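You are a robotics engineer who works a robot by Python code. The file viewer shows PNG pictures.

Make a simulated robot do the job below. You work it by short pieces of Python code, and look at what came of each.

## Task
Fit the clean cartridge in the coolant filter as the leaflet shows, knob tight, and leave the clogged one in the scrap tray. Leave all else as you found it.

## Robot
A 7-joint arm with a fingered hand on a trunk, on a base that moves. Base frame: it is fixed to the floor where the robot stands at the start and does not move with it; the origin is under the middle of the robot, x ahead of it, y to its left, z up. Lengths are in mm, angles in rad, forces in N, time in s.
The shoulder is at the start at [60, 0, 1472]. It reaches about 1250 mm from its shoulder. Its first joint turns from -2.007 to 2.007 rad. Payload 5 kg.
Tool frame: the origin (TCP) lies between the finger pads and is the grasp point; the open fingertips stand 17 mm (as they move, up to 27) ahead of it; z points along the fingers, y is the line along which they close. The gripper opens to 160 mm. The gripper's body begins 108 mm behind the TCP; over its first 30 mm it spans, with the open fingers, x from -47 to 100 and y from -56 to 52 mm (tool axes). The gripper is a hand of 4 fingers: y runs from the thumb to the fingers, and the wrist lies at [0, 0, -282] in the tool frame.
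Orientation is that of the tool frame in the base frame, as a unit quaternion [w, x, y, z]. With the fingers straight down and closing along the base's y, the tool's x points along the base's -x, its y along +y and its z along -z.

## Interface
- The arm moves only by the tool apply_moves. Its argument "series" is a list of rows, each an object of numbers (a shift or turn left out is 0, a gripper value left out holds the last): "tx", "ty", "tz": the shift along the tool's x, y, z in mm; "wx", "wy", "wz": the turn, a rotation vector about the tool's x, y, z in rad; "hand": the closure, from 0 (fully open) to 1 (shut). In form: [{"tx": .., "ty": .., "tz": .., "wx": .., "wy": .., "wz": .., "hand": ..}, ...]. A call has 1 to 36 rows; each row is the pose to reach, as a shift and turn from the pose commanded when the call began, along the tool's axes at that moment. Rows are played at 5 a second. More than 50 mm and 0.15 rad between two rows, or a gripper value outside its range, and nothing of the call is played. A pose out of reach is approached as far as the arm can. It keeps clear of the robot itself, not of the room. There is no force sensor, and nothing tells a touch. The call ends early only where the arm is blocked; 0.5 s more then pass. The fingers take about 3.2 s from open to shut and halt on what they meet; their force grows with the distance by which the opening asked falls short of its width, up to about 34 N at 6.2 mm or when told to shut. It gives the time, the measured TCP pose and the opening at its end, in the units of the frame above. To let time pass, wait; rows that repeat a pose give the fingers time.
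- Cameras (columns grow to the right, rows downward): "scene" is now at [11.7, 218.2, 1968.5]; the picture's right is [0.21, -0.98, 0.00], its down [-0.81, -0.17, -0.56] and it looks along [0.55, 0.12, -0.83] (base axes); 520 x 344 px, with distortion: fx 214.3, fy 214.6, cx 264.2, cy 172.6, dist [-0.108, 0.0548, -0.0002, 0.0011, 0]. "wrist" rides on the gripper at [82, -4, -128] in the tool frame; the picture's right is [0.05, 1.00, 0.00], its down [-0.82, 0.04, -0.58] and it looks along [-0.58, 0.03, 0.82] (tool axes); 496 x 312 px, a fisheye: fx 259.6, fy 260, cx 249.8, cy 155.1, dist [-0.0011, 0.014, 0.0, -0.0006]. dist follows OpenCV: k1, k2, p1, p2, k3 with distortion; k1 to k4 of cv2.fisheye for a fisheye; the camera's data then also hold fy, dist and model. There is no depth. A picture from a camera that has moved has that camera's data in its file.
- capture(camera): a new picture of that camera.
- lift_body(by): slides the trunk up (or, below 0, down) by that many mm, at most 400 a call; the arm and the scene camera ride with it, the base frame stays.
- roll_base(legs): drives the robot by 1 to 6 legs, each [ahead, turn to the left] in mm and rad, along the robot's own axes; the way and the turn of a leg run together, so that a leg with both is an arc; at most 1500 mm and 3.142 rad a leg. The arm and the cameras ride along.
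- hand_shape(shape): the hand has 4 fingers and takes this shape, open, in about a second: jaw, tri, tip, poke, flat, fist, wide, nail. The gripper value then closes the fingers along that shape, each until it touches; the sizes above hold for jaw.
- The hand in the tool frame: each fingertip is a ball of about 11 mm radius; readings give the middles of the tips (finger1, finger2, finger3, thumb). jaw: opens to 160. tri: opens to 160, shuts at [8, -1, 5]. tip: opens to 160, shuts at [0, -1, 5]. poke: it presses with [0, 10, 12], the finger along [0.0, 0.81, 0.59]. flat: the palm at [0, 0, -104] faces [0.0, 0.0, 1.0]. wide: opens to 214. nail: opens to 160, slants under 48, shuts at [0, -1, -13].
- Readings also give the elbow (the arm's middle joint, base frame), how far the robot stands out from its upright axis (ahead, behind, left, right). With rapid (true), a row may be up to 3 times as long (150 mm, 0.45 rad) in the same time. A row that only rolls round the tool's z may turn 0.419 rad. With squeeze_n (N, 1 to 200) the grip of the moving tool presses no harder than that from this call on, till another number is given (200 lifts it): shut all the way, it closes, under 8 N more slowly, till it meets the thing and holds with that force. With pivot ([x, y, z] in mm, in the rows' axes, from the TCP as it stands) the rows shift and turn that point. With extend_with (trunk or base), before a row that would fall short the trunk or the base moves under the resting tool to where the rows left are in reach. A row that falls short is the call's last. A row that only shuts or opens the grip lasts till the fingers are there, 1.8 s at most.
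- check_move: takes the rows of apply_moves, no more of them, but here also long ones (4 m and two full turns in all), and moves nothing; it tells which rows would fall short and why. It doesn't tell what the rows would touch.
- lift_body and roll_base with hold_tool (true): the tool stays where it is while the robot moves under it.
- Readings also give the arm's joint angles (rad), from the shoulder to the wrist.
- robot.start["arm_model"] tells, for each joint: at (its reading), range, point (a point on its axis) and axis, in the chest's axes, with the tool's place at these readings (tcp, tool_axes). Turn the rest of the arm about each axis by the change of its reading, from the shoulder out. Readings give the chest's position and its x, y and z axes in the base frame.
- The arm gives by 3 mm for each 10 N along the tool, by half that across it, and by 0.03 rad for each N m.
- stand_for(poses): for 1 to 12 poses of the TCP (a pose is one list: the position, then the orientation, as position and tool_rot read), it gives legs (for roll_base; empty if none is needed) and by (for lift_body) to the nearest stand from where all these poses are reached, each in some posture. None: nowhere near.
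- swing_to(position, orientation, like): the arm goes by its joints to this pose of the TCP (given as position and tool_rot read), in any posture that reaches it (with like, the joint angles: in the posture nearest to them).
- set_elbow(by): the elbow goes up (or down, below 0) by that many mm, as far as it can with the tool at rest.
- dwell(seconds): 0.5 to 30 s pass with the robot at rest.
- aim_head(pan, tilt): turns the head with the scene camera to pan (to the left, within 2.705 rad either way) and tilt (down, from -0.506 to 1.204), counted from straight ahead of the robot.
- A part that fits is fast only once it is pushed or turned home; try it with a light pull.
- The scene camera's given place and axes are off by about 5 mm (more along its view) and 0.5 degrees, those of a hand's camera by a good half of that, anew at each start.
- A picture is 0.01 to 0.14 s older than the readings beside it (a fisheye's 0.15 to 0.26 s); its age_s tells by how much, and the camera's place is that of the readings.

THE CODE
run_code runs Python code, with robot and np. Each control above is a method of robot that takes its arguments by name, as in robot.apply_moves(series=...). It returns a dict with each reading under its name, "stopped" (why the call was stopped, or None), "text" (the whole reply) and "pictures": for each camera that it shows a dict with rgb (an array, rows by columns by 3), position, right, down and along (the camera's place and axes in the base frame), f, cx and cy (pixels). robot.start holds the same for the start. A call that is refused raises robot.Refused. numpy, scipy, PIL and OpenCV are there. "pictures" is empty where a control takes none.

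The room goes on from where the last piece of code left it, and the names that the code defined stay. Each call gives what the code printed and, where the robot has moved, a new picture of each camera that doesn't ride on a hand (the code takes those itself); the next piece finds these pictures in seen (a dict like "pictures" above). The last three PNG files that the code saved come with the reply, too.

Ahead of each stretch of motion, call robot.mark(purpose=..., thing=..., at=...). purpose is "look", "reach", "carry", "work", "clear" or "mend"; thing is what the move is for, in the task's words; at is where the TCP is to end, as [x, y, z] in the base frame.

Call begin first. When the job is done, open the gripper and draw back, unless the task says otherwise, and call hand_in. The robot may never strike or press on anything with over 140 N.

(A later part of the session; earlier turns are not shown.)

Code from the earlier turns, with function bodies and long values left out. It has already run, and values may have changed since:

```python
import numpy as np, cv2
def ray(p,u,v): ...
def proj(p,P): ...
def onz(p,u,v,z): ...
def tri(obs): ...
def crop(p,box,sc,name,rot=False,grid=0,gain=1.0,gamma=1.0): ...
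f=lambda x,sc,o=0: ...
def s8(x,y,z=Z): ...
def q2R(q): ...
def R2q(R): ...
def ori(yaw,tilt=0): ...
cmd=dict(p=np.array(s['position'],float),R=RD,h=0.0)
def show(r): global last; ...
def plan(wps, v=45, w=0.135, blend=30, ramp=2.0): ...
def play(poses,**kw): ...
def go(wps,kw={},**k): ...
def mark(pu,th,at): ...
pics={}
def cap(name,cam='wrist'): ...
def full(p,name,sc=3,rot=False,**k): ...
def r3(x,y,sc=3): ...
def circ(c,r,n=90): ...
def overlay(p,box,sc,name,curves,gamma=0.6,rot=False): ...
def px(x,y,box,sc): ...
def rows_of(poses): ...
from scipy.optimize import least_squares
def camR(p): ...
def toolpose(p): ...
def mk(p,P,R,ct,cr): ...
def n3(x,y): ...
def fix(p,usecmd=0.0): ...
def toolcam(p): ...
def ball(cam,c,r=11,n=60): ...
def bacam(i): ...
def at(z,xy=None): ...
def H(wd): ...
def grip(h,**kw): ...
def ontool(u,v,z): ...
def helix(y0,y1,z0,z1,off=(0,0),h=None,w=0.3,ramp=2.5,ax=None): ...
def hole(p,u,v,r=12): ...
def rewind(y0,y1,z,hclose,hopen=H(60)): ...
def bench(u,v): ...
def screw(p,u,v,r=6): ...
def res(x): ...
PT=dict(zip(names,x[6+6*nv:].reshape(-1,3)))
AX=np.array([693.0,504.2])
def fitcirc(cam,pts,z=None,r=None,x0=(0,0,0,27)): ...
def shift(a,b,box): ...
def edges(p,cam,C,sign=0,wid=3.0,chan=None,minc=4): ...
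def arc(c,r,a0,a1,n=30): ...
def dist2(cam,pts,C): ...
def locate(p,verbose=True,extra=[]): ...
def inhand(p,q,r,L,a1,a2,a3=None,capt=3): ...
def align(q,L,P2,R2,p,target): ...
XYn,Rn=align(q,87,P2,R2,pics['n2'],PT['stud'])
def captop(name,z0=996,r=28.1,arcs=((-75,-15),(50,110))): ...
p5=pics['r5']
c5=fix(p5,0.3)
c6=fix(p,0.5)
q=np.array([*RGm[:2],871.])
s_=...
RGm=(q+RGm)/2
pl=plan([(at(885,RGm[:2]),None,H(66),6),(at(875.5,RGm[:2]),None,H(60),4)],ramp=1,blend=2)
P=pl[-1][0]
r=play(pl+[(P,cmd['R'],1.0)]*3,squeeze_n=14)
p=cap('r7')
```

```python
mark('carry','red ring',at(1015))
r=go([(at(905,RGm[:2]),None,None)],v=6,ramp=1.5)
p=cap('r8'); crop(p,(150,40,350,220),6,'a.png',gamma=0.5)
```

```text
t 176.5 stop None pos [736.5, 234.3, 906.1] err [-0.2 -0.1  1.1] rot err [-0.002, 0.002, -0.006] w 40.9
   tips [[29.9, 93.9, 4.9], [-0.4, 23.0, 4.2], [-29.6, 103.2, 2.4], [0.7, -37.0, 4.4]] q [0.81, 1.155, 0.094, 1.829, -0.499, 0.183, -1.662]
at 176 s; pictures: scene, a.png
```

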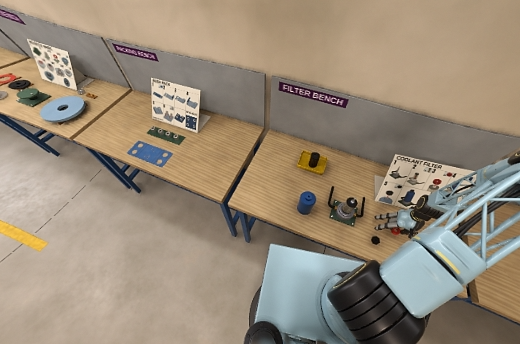

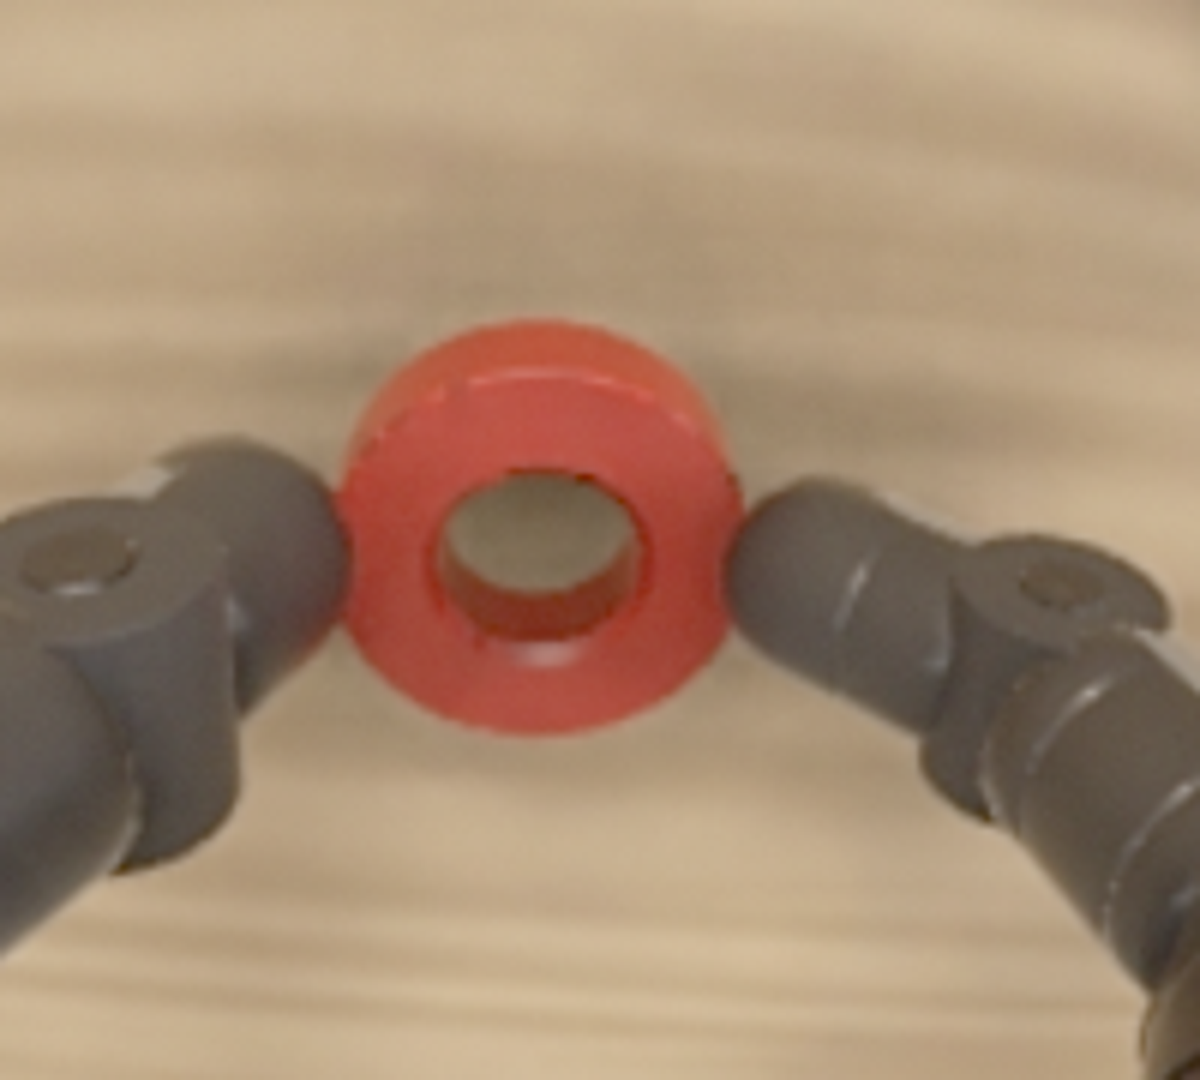

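```python
XY=AX-ori(0.3).apply([0,-5.2,0])[:2]
r=go([(at(1092,bench(-8,-250)),ori(0.2),None,38),(at(1092,XY),ori(0.3),None,38),(at(1072,XY),None,None,12)],blend=45,ramp=2.5)
p=cap('r9'); full(p,'a.png',gamma=0.7)
def ringfit(p,q0):
    tc=toolcam(p);q=np.array(q0,float)
    for it in range(3):
        w=4 if it==0 else 1.5
        e1=edges(p,tc,arc(q,21.8,125,235),chan=[1,-1,0],wid=w); e2=edges(p,tc,arc(q+[0,0,12],21.8,-55,55),chan=[1,-1,0],wid=w)
        s_=least_squares(lambda q:np.r_[dist2(tc,e1,circ(q,21.8,360)),dist2(tc,e2,circ(q+[0,0,12],21.8,360)),(q[2]-q0[2])*0.5],q,loss='soft_l1',f_scale=0.3);q=s_.x
    print('ring in hand',q,np.std(s_.fun).round(2)); return q,tc
qr,tc=ringfit(p,[0,-5,7]);ringfit(pics['r3'],[0,-1,5]);ringfit(pics['r2'],[0,-1,5])
P2,R2,cam=locate(p);print('ring',P2+R2.apply(qr),PT['stud'])
overlay(tc,(180,45,320,190),7,'b.png',[circ(qr,21.8),circ(qr+[0,0,12],21.8),circ(qr,10)],gamma=0.5)
```

```text
t 180.0 stop None pos [691.3, 509.8, 1072.0] err [-0.2  0.6  0. ] rot err [-0.002, 0.002, -0.003] w 40.9
   tips [[29.9, 93.9, 4.9], [-0.4, 23.0, 4.2], [-29.6, 103.2, 2.4], [0.7, -37.0, 4.4]] q [0.337, 0.784, 0.115, 2.164, -0.403, 0.215, -1.342]
ring in hand [-0.3 -5.9  7.4] 0.2
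ring in hand [ 0.4 -1.2  2.1] 0.28
ring in hand [ 0.5 -0.6  1.6] 0.26
screws 4 res [-1.  -0.4  1.6  0.1 -0.2  0.1  0.5  0.2] true-cmd [-0.7  1.7  1.3] [-0.8  1.9 -4. ]
ring [ 692.8  505.3 1065.9] [ 693.1  504.5 1047.8]
at 180 s; pictures: scene, a.png, b.png
```

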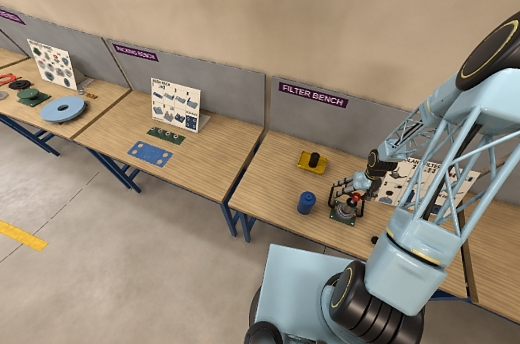

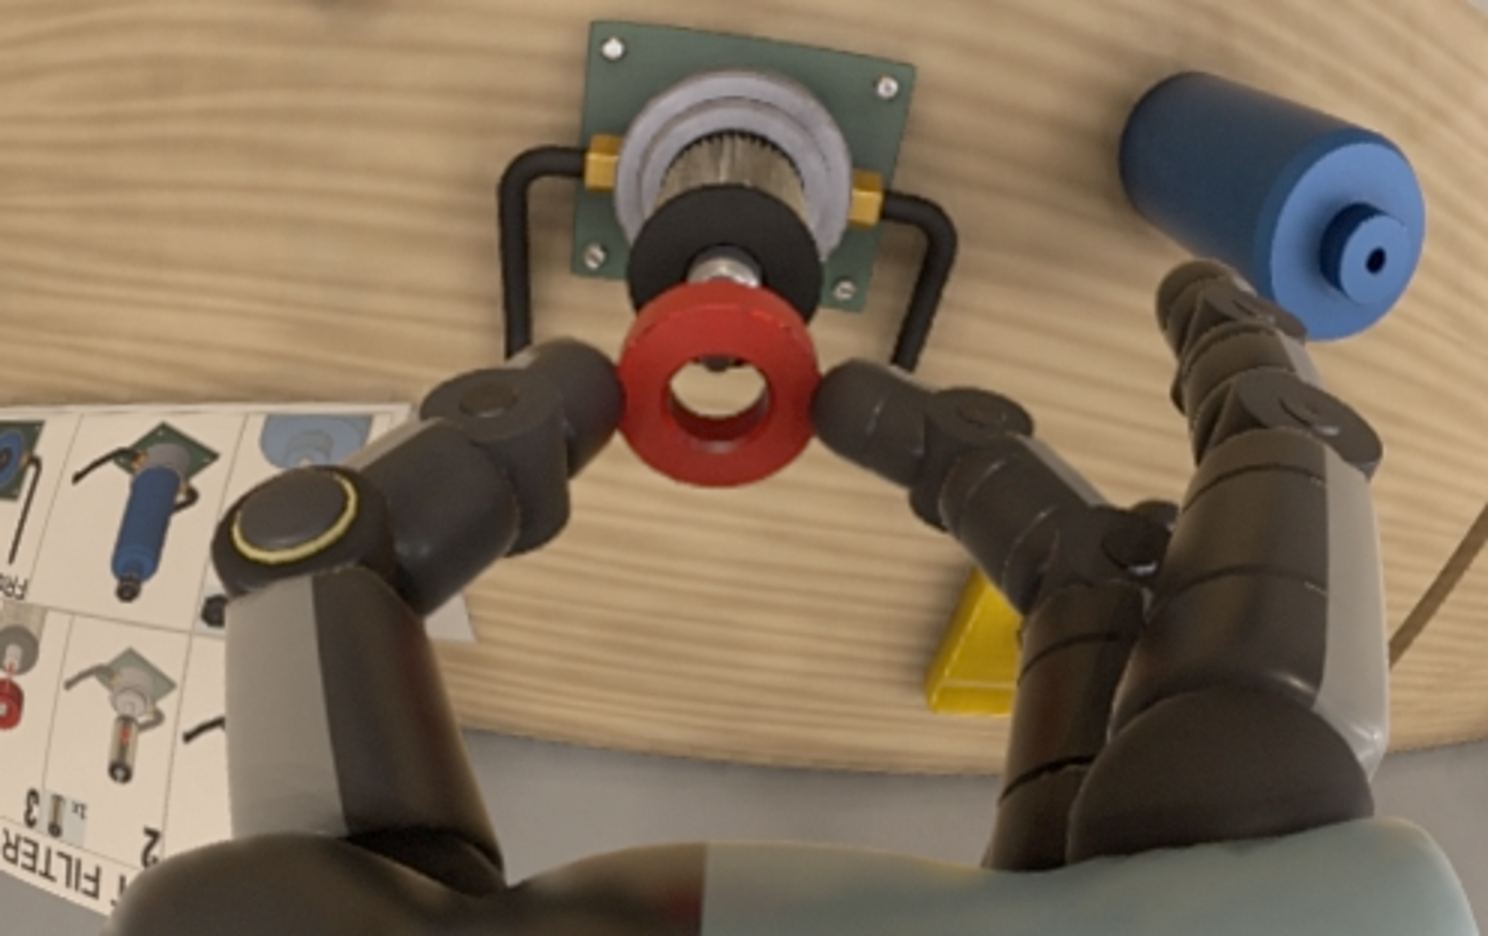

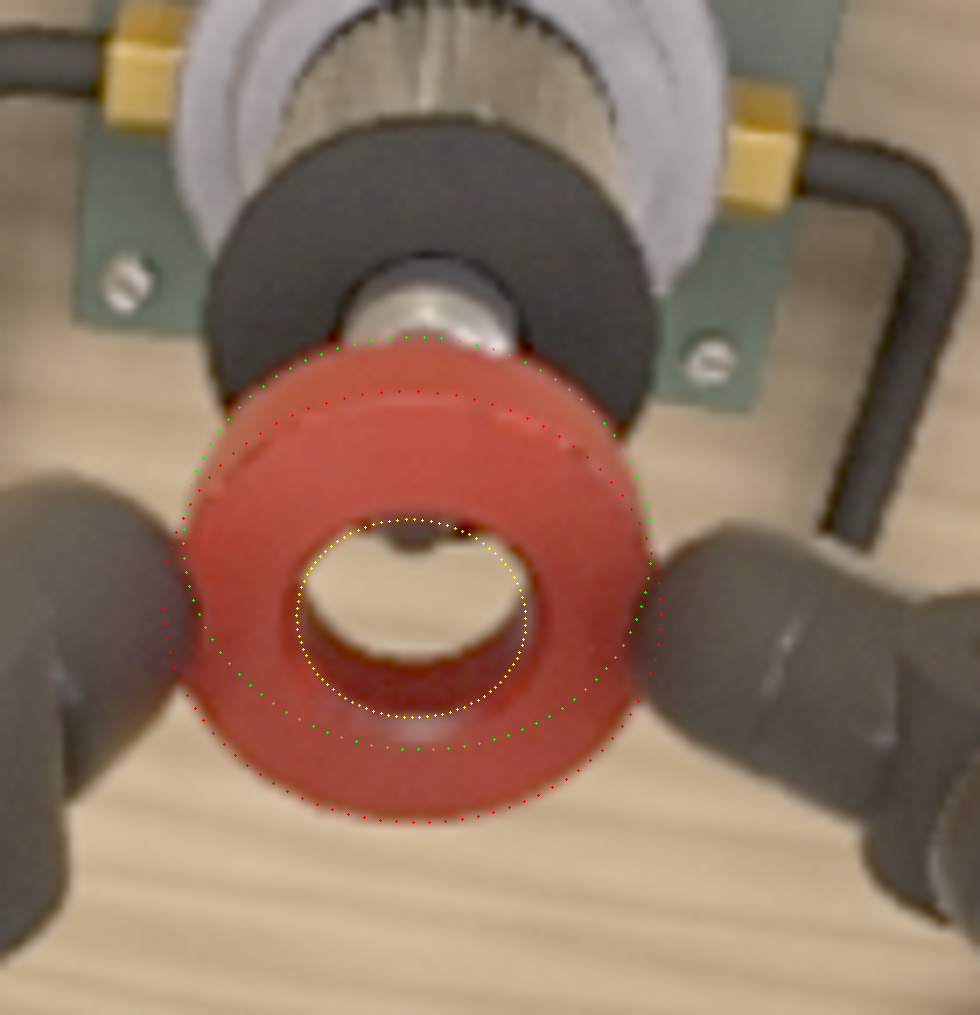

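```python
XY=XY+np.array([0.2,-0.5])
r=go([(at(1034,XY),None,None,10),(at(1015,XY),None,None,3.5)],blend=3,ramp=1.5)
p=cap('r10'); crop(p,(150,40,350,220),6,'a.png',gamma=0.5)
qr2,tc=ringfit(p,qr)
P2,R2,cam=locate(p);print('ring',P2+R2.apply(qr2))
P2,R2,cam=locate(pics['r2']);print('ring before',P2+R2.apply([0.5,-0.6,1.6]))
```

```text
t 182.4 stop None pos [692.3, 507.2, 1018.7] err [ 0.6 -1.5  3.7] rot err [-0.002, -0.002, -0.005] w 41.0
   tips [[29.9, 93.9, 4.9], [0.2, 21.6, 4.1], [-29.6, 103.2, 2.4], [0.0, -38.5, 3.7]] q [0.297, 0.895, 0.066, 2.126, -0.422, 0.131, -1.321]
ring in hand [-0.4 -6.4  6.8] 0.18
screws 3 res [-1.   0.5  1.7  0.3  0.3 -1.2] true-cmd [-0.7  1.5  2.6] [ 1.3 -1.9 -2.2]
ring [ 693.3  504.2 1010.8]
screws 4 res [ 0.2  0.3 -0.3  0.5  4.8 -0.7 -1.6 -0.1] true-cmd [-0.1  1.1  0.8] [ 0.7 -5.6  3.4]
ring before [ 692.6  504.6 1012.7]
at 182 s; pictures: scene, a.png
```

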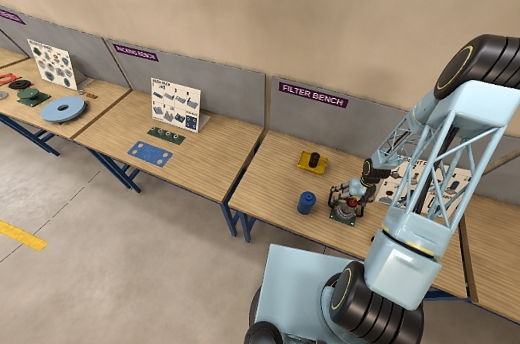

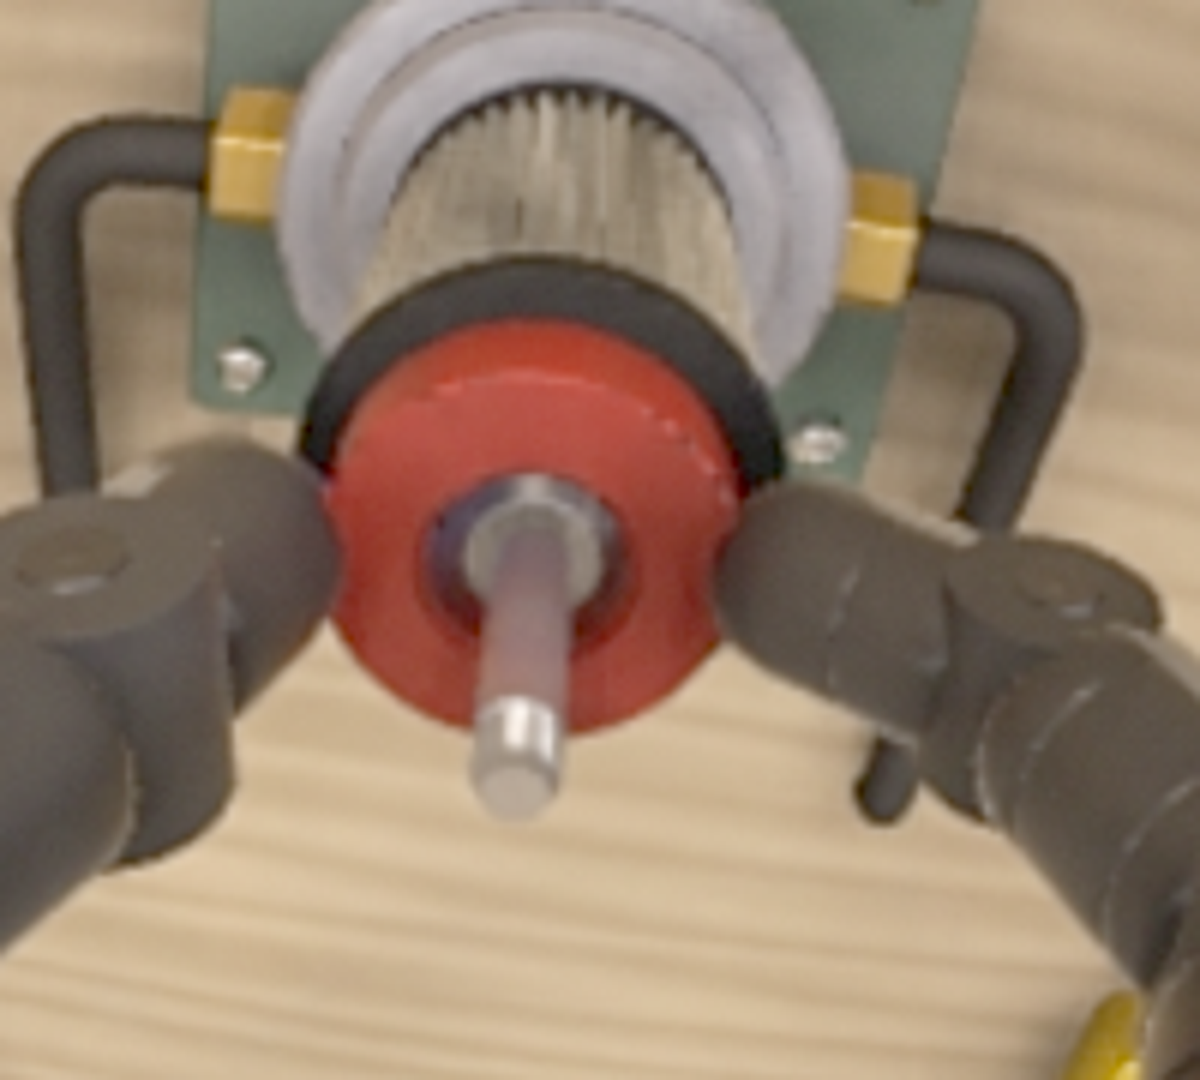

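```python
mark('clear','red ring',at(1085))
P=at(1017.5,XY)
r=play([(P,cmd['R'],1.0),(P,cmd['R'],H(70))])
p=cap('r11'); crop(p,(150,40,350,220),5,'b.png',gamma=0.5)
u,v=hole(pics['b5'],245,184,r=16)
BWm,e=tri([(fix(pics['b5'],0.5),u,v),(locate(pics['c0'],False)[2],*n3(1404,270)),(locate(pics['n2'],False)[2],*n3(1302,208))]);print(BWm,e)
mark('reach','bowl',at(957,BWm[:2]))
r=go([(at(1090,XY),None,H(90),25),(at(1090,bench(-45,180)),ori(0.5),H(120)),(at(1030,BWm[:2]),ori(0.55),H(140),30)],blend=25)
r=robot.hand_shape(shape='jaw'); cmd['h']=0.0; show(r)
p=cap('w0'); full(p,'a.png',gamma=0.7)
```

```text
t 184.3 stop None pos [692.1, 508.2, 1017.9] err [ 0.4 -0.5  0.4] rot err [-0.002, -0.002, -0.005] w 70.8
   tips [[30.5, 124.7, -13.4], [-0.6, 45.6, 6.4], [-30.4, 122.2, -13.4], [-0.2, -49.0, 4.1]] q [0.297, 0.897, 0.066, 2.126, -0.422, 0.133, -1.319]
[596.9 704.4 998. ] [0.7, 0.6, 0.9]
t 187.0 stop None pos [596.4, 705.6, 1031.5] err [-0.5  1.2  1.5] rot err [-0.003, -0.003, -0.005] w 114.3
   tips [[29.8, 125.4, -14.4], [-0.5, 71.5, 7.7], [-29.4, 125.5, -15.1], [0.1, -71.6, 4.8]] q [-0.15, 0.857, 0.051, 2.185, -0.389, 0.108, -1.162]
t 187.9 stop None pos [596.8, 705.4, 1031.3] err [-0.1  1.   1.3] rot err [-0.003, -0.003, -0.005] w 158.7
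   tips [[30.5, 91.9, 6.5], [0.1, 90.8, 7.2], [-29.8, 90.9, 6.4], [-0.1, -91.6, 4.1]] q [-0.15, 0.857, 0.049, 2.183, -0.389, 0.106, -1.164]
at 188 s; pictures: scene, b.png, a.png
```

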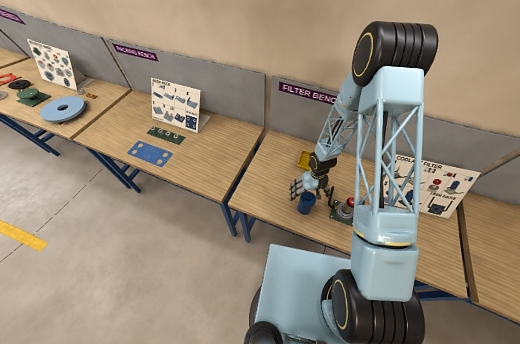

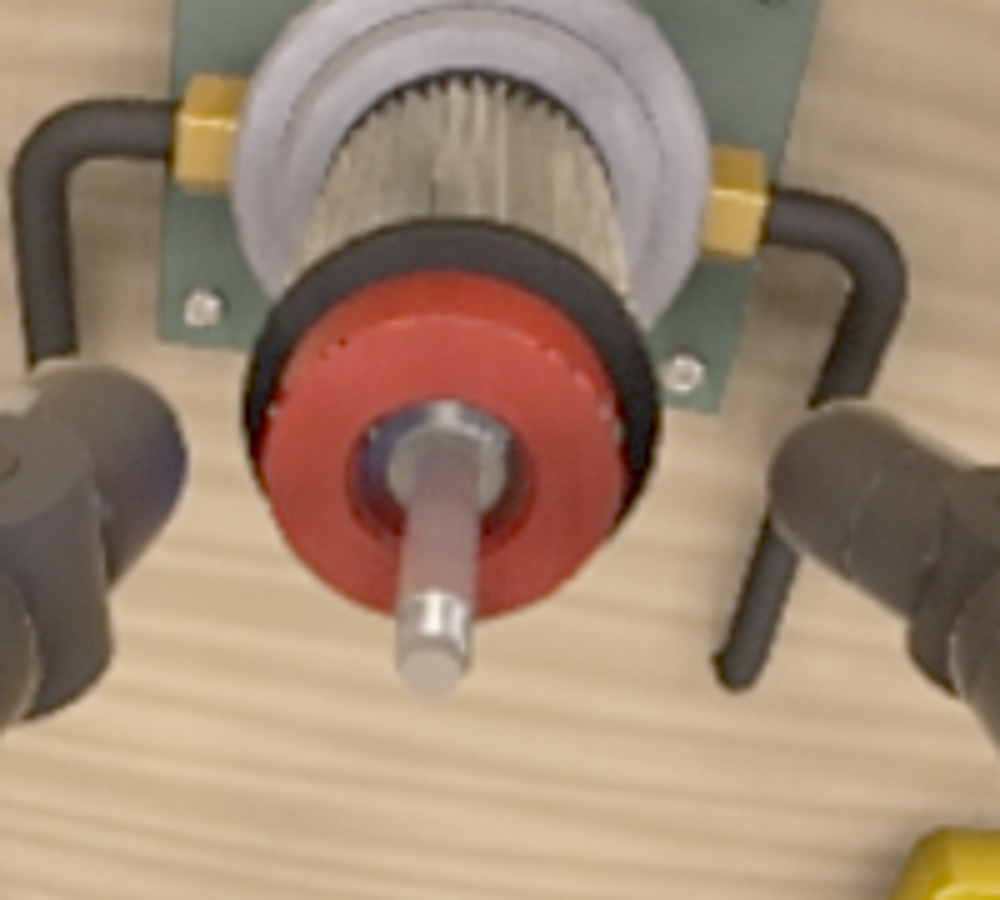

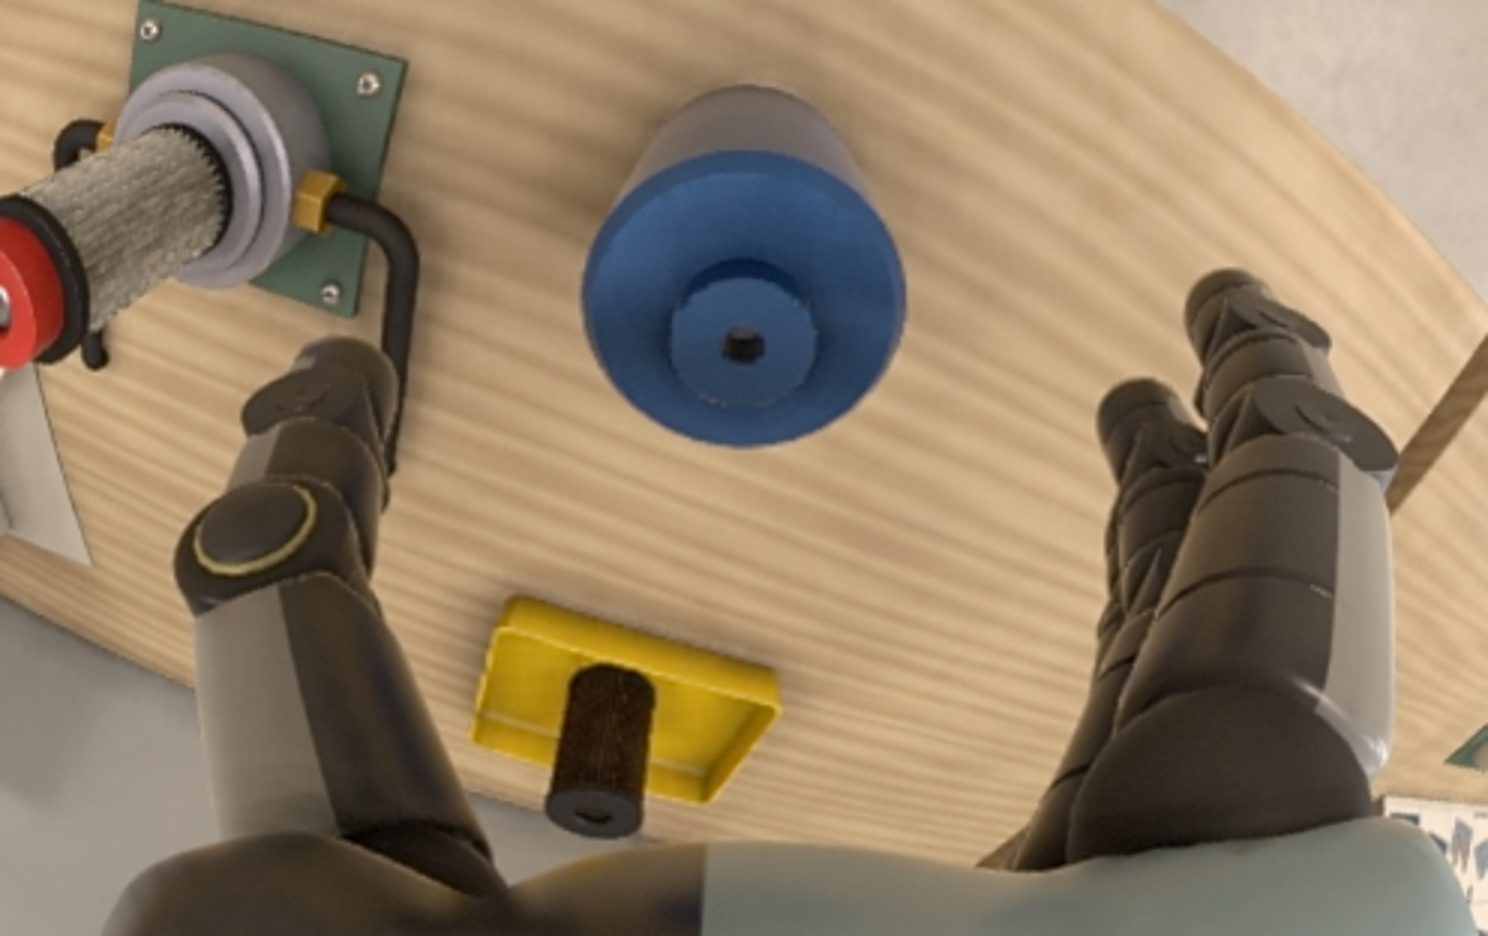

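```python
p=pics['w0'];P2,R2,cam=locate(p)
print(onz(cam,*hole(p,247.5,115),998))
BWg=BWm[:2]-np.array([0,0.5])
mark('reach','bowl',at(956,BWg))
pl=plan([(at(956,BWg),None,H(102))],v=14,ramp=1.5)
r=play(pl+[(pl[-1][0],pl[-1][1],1.0)]*3,squeeze_n=25)
p=cap('w1')
mark('carry','bowl',at(1000))
r=go([(at(985,BWg),None,None,15),(at(1180,bench(-45,180)),ori(0.5),None),(at(1180),ori(0.3),None,40),(at(1158),None,None,14)],blend=55,ramp=2)
p=cap('w2'); full(p,'a.png',gamma=0.7)
for n in ['b1','b2','w1','w2']: print(n,np.round(hole(pics[n],247,189,r=16),2).tolist())
```

```text
screws 3 res [ 0.6  0.8 -0.9  0.   0.5 -2.4] true-cmd [-0.   0.6  0.2] [ 2.5  0.1 -3.1]
[597.7 704.8 998. ]
t 191.9 stop None pos [597.9, 704.2, 956.5] err [1.  0.3 0.5] rot err [-0.001, -0.002, -0.005] w 70.1
   tips [[30.2, 40.2, 5.8], [0.0, 49.8, 5.4], [-30.5, 40.3, 5.8], [0.5, -49.6, 4.0]] q [-0.19, 1.018, 0.002, 2.115, -0.398, 0.007, -1.145]
t 195.1 stop None pos [693.5, 503.7, 1158.6] err [ 0.5 -0.5  0.6] rot err [-0.002, -0.002, -0.001] w 69.7
   tips [[30.2, 40.2, 5.8], [0.0, 49.8, 5.4], [-29.1, 39.2, 5.9], [0.5, -49.6, 4.0]] q [0.393, 0.611, 0.173, 2.194, -0.293, 0.356, -1.464]
b1 [247.06, 185.18]
b2 [247.16, 189.29]
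w1 [247.63, 189.22]
w2 [249.28, 188.89]
at 195 s; pictures: scene, a.png
```

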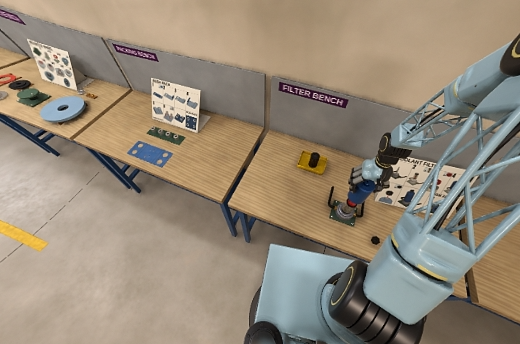

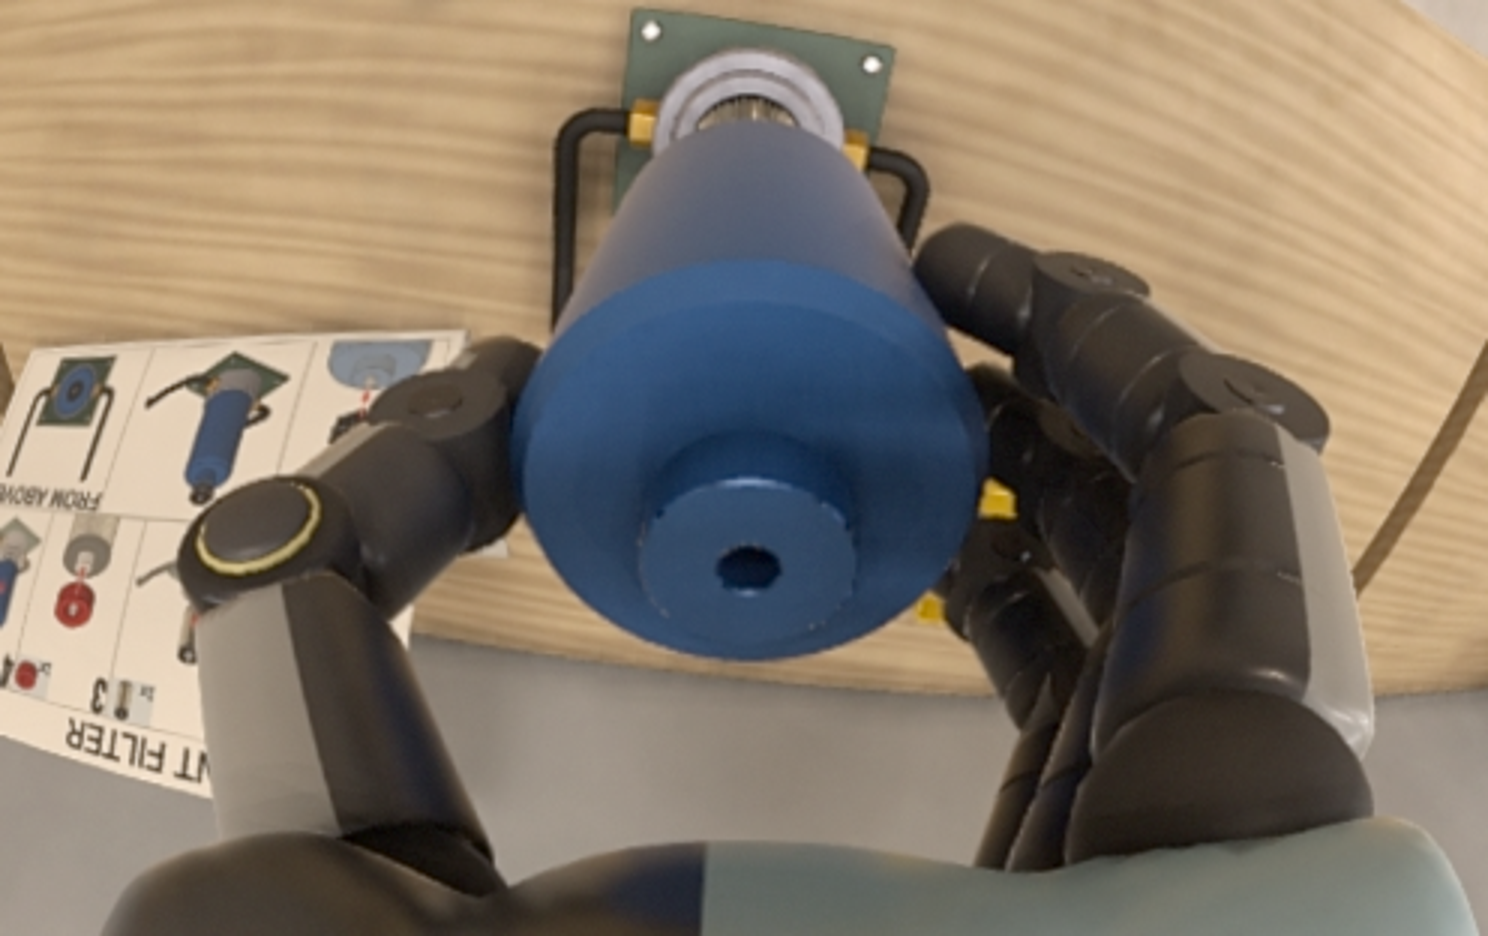

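```python
def bowlfit(name):
    p=pics[name];tc=toolcam(p);q=np.array([0,0,-24,0,0.]);L=121;r=40.7
    def cs(q,dz,a=None,n=360):
        ax=np.array([q[3]-q[0],q[4]-q[1],L]);ax/=np.linalg.norm(ax);e1=np.cross([0,1,0],ax);e1/=np.linalg.norm(e1);e2=np.cross(ax,e1)
        t=np.radians(np.linspace(*(a or (0,360)),n))[:,None]; return q[:3]+ax*dz+r*(np.cos(t)*e1+np.sin(t)*e2)
    for it in range(3):
        w=4 if it==0 else 1.5
        E=[(edges(p,tc,cs(q,0,(-50,50),25),chan=[-1,0,1],wid=w,minc=1.5),0),(edges(p,tc,cs(q,0,(250,290),15),chan=[-1,0,1],wid=w,minc=1.5),0),(edges(p,tc,cs(q,0,(75,105),15),chan=[-1,0,1],wid=w,minc=1.5),0),(edges(p,tc,cs(q,L,(-62,62),40),wid=w,minc=3),L)]
        s_=least_squares(lambda q:np.concatenate([dist2(tc,e,cs(q,dz)) for e,dz in E if len(e)]),q,loss='soft_l1',f_scale=0.3);q=s_.x
    print(name,q,np.std(s_.fun).round(2),[len(e) for e,_ in E]);return q,[cs(q,0,n=120),cs(q,L,n=120)],tc
for n in('b1','b2','b3','w1'): bowlfit(n)
qb,cur,tc=bowlfit('w2');overlay(tc,(160,25,340,230),6,'a.png',cur)
P2,R2,cam=locate(pics['w2'])
u,v=hole(pics['w2'],249,189,r=16);print('hole',onz(cam,u,v,P2[2]+42),'bottom',P2+R2.apply([qb[3],qb[4],97]))
P2b,R2b,camb=locate(pics['b2']);print('hole b2',onz(camb,*hole(pics['b2'],247,189,r=16),P2b[2]+42))
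```

```text
b1 [  0.5   0.  -23.5  -0.1   0.2] 0.43 [25, 15, 11, 40]
b2 [  0.9  -0.  -24.1   1.4  -0.2] 0.64 [25, 14, 15, 40]
b3 [  0.8   0.  -24.1  -0.1   0. ] 0.55 [25, 13, 13, 40]
w1 [  1.5   0.3 -24.3   1.2   0.6] 0.49 [25, 11, 12, 37]
w2 [  1.6   1.  -24.6   1.6   0.7] 0.59 [25, 15, 15, 38]
screws 2 res [ 0.4  0.4  0.1 -0.1] true-cmd [-0.2  1.3 -0.5] [ 0.1 -1.3  1.8]
hole [ 692.5  506.5 1199.5] bottom [ 691.3  505.7 1060.5]
screws 2 res [ 1.3 -0.5 -1.4  0.3] true-cmd [-0.3  0.2 -0.1] [-2.7  0.2 -2.4]
hole b2 [ 692.6  504.8 1076.9]
at 195 s; pictures: a.png
```

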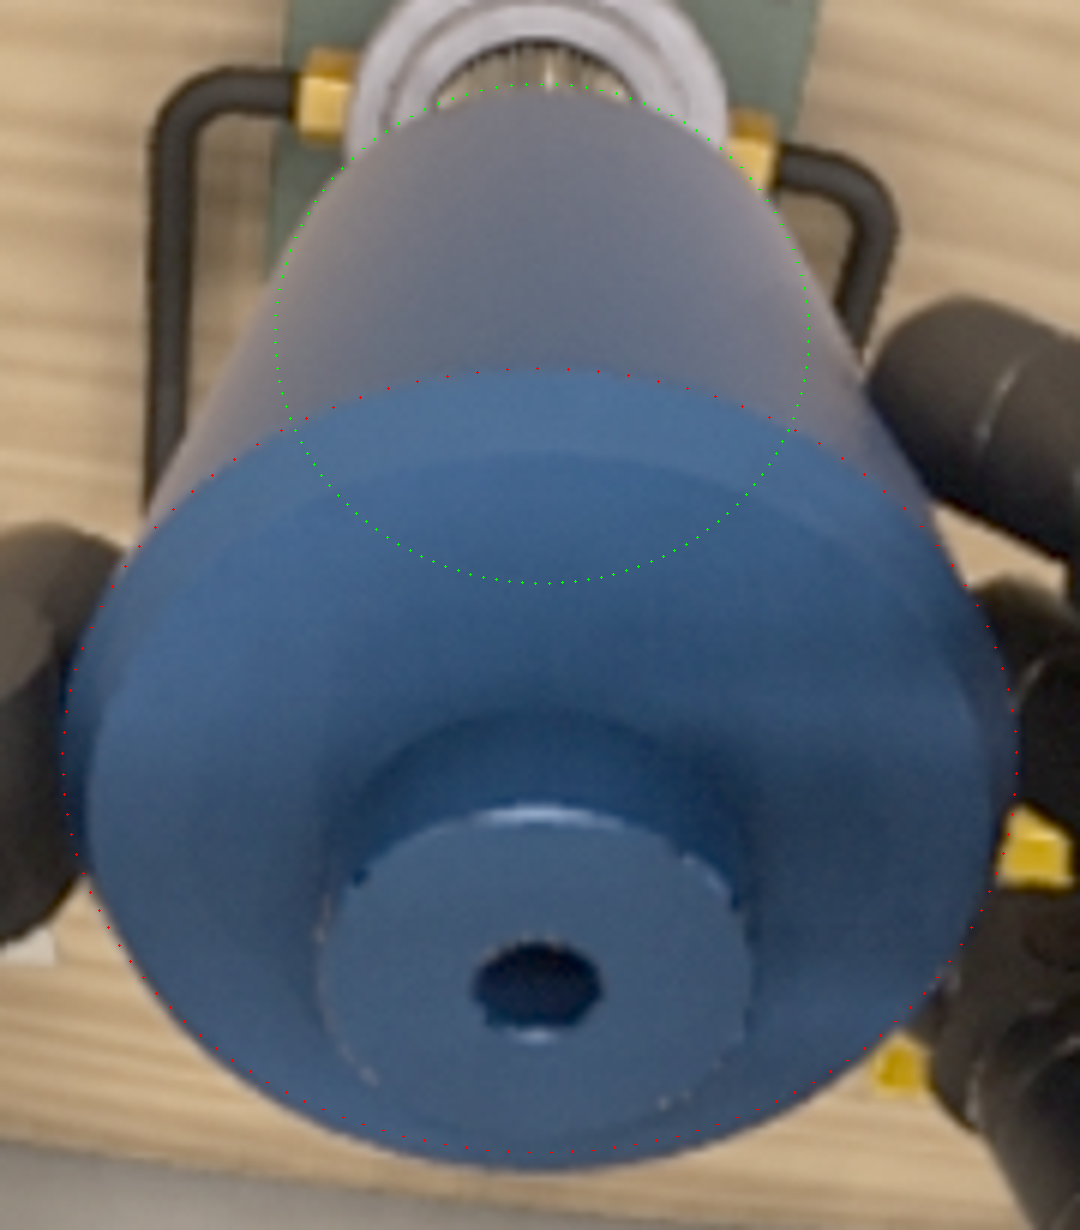

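```python
XYb=np.array([693.4,503.2])
mark('carry','bowl',at(1000,XYb))
r=go([(at(1130,XYb),None,None,14),(at(1034,XYb),None,None,20),(at(1012,XYb),None,None,4)],blend=4,ramp=1.5)
p=cap('w3'); full(p,'a.png',gamma=0.7)
qb,cur,tc=bowlfit('w3');P2,R2,cam=locate(p)
```

```text
t 198.2 stop None pos [694.4, 502.5, 1012.9] err [ 1.  -0.7  0.9] rot err [-0.002, -0.002, -0.001] w 69.7
   tips [[30.2, 40.2, 5.8], [0.0, 49.8, 5.4], [-29.1, 39.2, 5.9], [0.5, -49.6, 4.0]] q [0.295, 0.906, 0.051, 2.121, -0.358, 0.12, -1.396]
w3 [  1.5   0.9 -24.4   1.1   0.9] 0.47 [25, 12, 13, 40]
screws 2 res [-0.   0.6  0.3 -0.2] true-cmd [0.6 0.5 0.7] [-1.  -2.6  0.4]
at 198 s; pictures: scene, a.png
```

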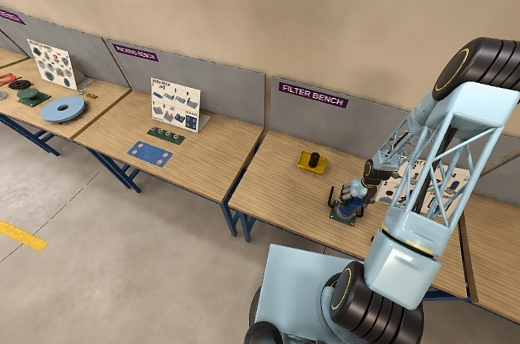

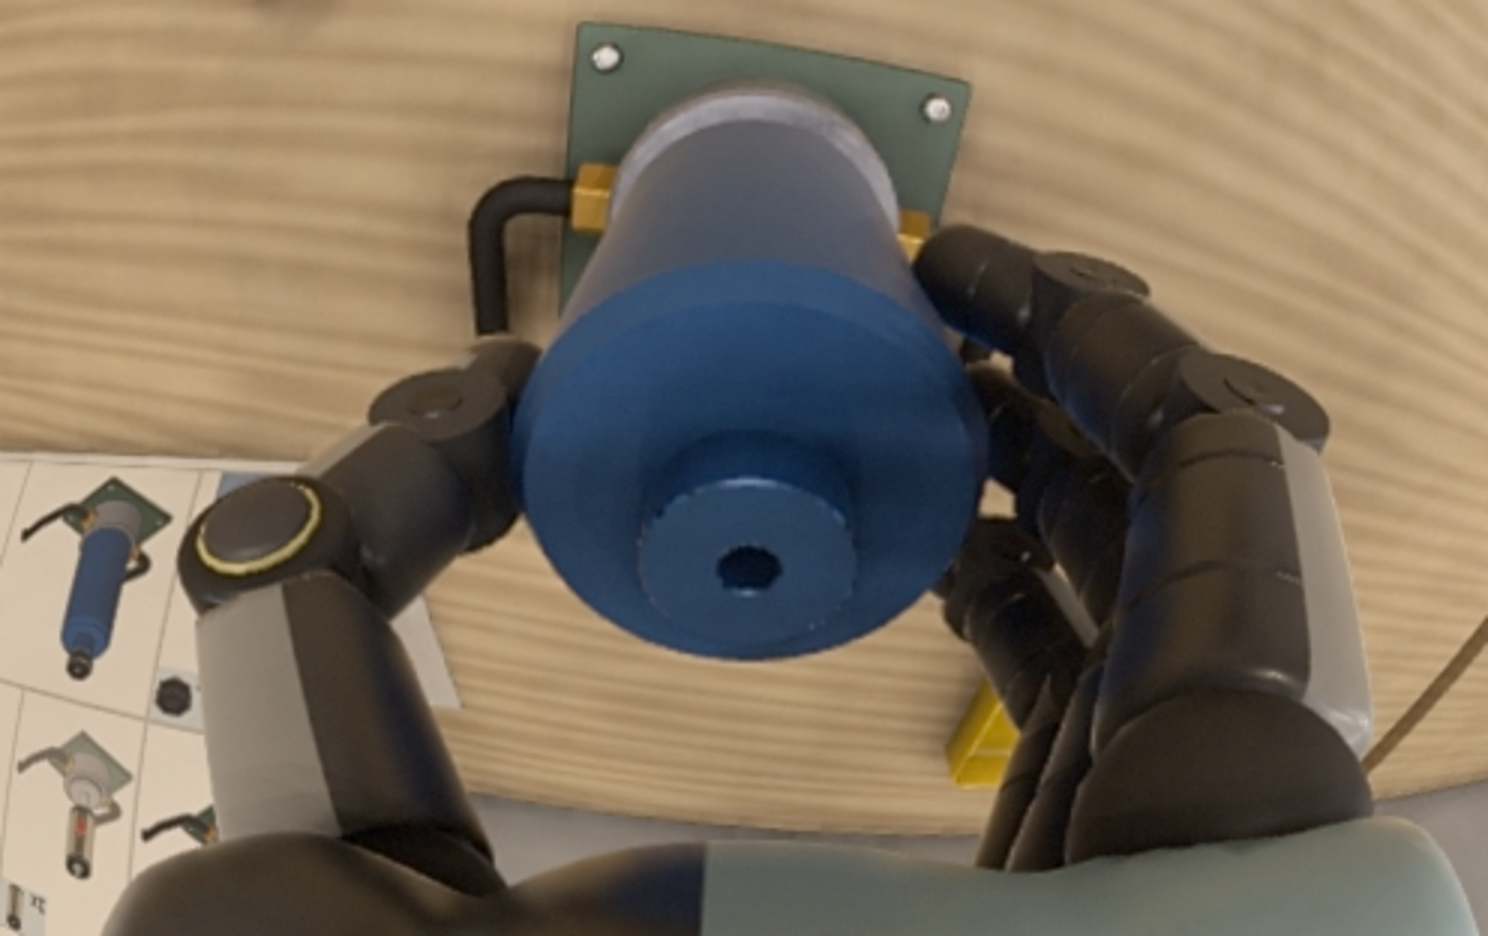

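```python
mark('work','bowl',at(995,XYb))
r=go([(at(995,XYb),None,None,3)],ramp=1)
p=cap('w4'); full(p,'a.png',gamma=0.7)
qb,cur,tc=bowlfit('w4');P2,R2,cam=locate(p)
crop(p,(200,140,300,225),7,'b.png',gamma=0.6);crop(pics['b1'],(200,140,300,225),7,'c.png',gamma=0.6)
```

```text
t 199.8 stop None pos [694.2, 503.4, 999.0] err [0.8 0.2 4. ] rot err [0.0, -0.002, -0.001] w 69.7
   tips [[30.2, 40.2, 5.8], [0.0, 49.8, 5.4], [-29.1, 39.2, 5.9], [0.5, -49.6, 4.0]] q [0.288, 0.937, 0.042, 2.107, -0.361, 0.101, -1.391]
w4 [  1.5   0.7 -24.6   1.2   1. ] 0.39 [25, 13, 13, 40]
screws 2 res [ 0.3  0.6 -0.  -0.6] true-cmd [-0.5  0.6  2.1] [-1.1 -2.3  0.5]
at 200 s; pictures: scene, a.png, b.png, c.png
```

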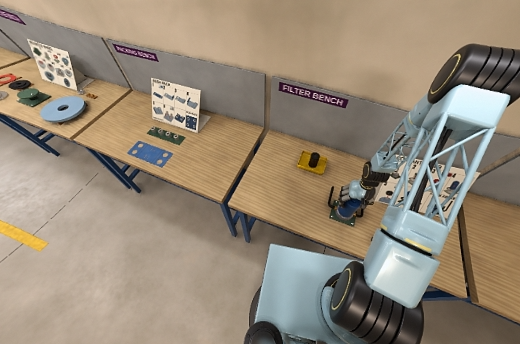

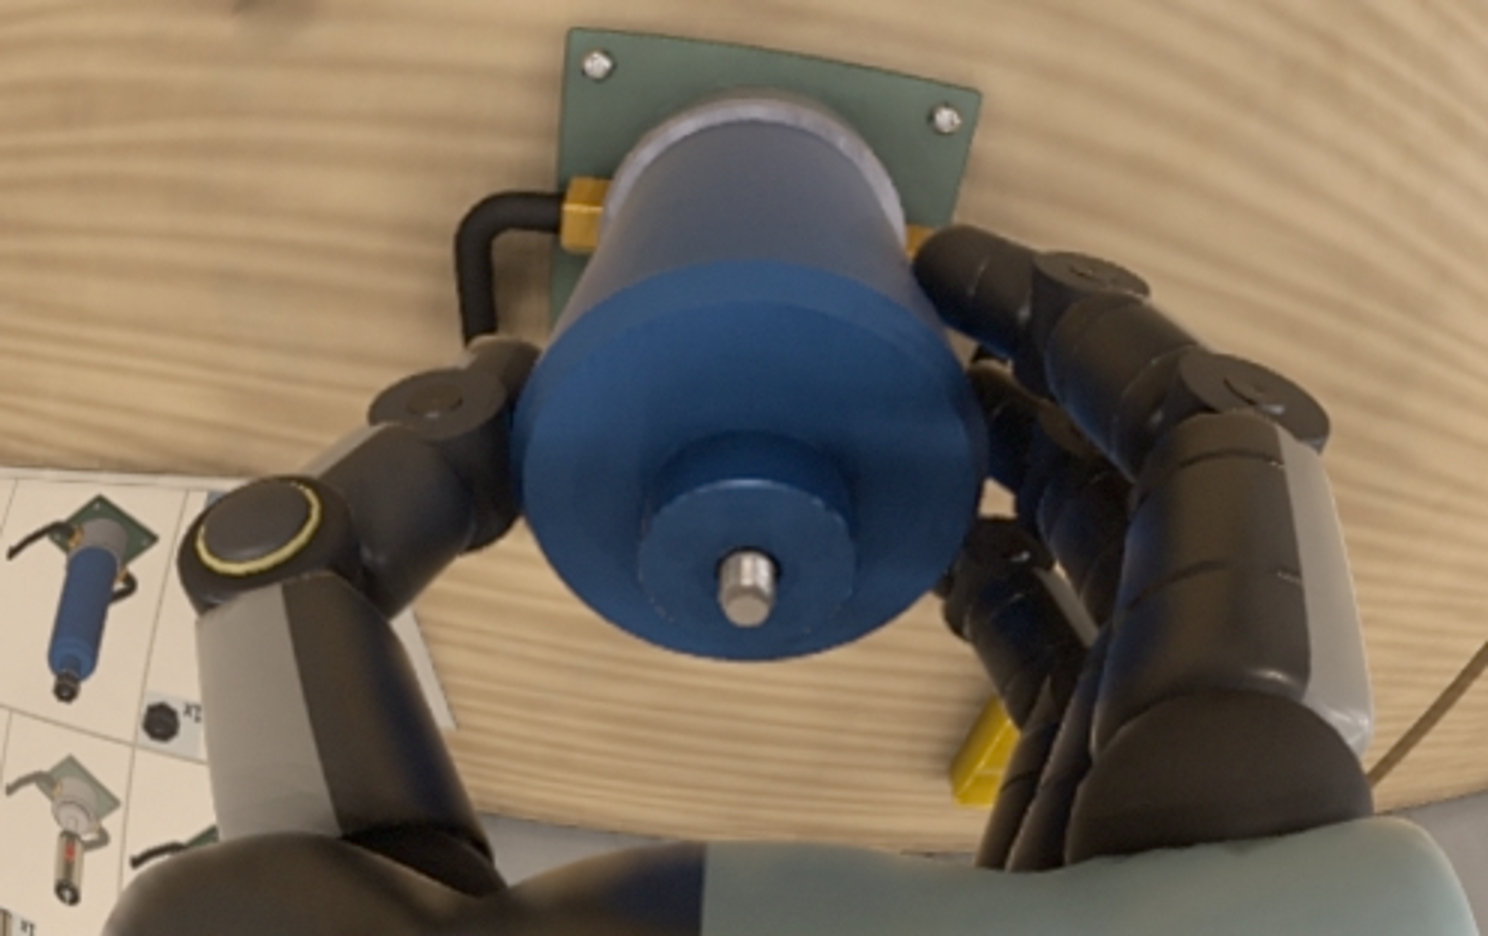

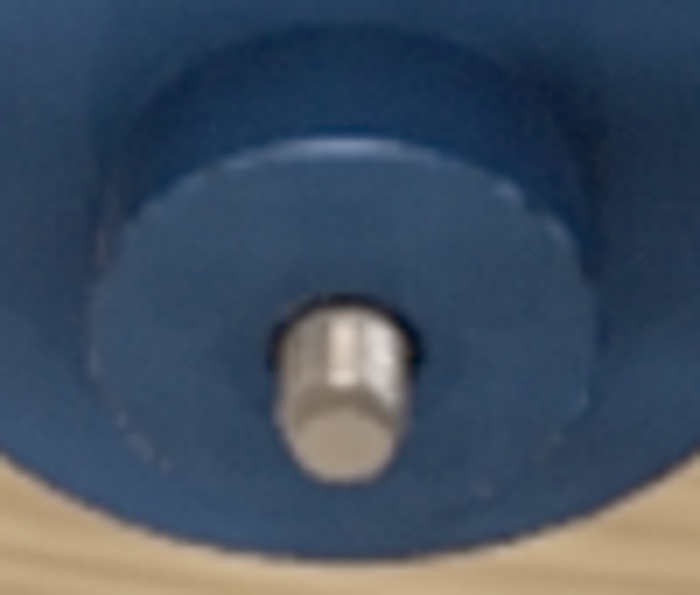

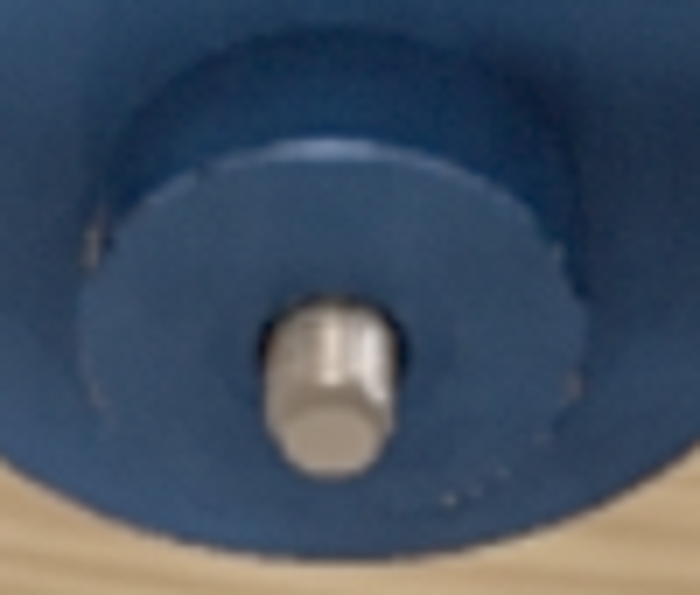

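```python
mark('clear','bowl',at(1085))
P=at(998.5,XYb)
r=play([(P,cmd['R'],1.0),(P,cmd['R'],H(104))])
p=cap('w5'); crop(p,(150,20,350,230),5,'b.png',gamma=0.6)
KNm=np.array([636.8,301.0])
mark('reach','knob',at(878.5,KNm))
r=go([(at(1090,XYb),None,H(108),30),(at(1090,bench(-85,-165)),ori(0.85),H(125)),(at(925,KNm),ori(1.25),H(140),40)],blend=30)
r=robot.hand_shape(shape='tip'); cmd['h']=0.0; show(r)
p=cap('m0'); full(p,'a.png',gamma=0.6)
```

```text
t 201.8 stop None pos [694.7, 502.5, 998.4] err [ 1.3 -0.7 -0.1] rot err [-0.002, -0.002, -0.001] w 105.4
   tips [[29.7, 61.8, 7.0], [-0.2, 62.8, 7.4], [-30.1, 61.8, 6.9], [-0.6, -63.9, 4.3]] q [0.286, 0.935, 0.042, 2.108, -0.361, 0.103, -1.389]
t 205.1 stop None pos [636.9, 303.0, 923.9] err [ 0.1  2.  -1.1] rot err [0.001, -0.002, -0.005] w 138.3
   tips [[30.5, 81.2, 6.4], [0.4, 81.4, 6.6], [-30.5, 80.4, 6.1], [-0.3, -82.9, 4.5]] q [0.565, 1.084, -0.105, 2.126, -0.944, -0.113, -2.105]
t 206.0 stop None pos [637.0, 303.2, 924.1] err [ 0.2  2.2 -0.9] rot err [-0.002, -0.001, -0.005] w 160.0
   tips [[29.9, 120.2, -11.1], [-0.2, 91.0, 6.3], [-29.6, 123.0, -13.1], [0.4, -92.3, 4.9]] q [0.562, 1.084, -0.106, 2.126, -0.941, -0.115, -2.105]
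at 206 s; pictures: scene, b.png, a.png
```

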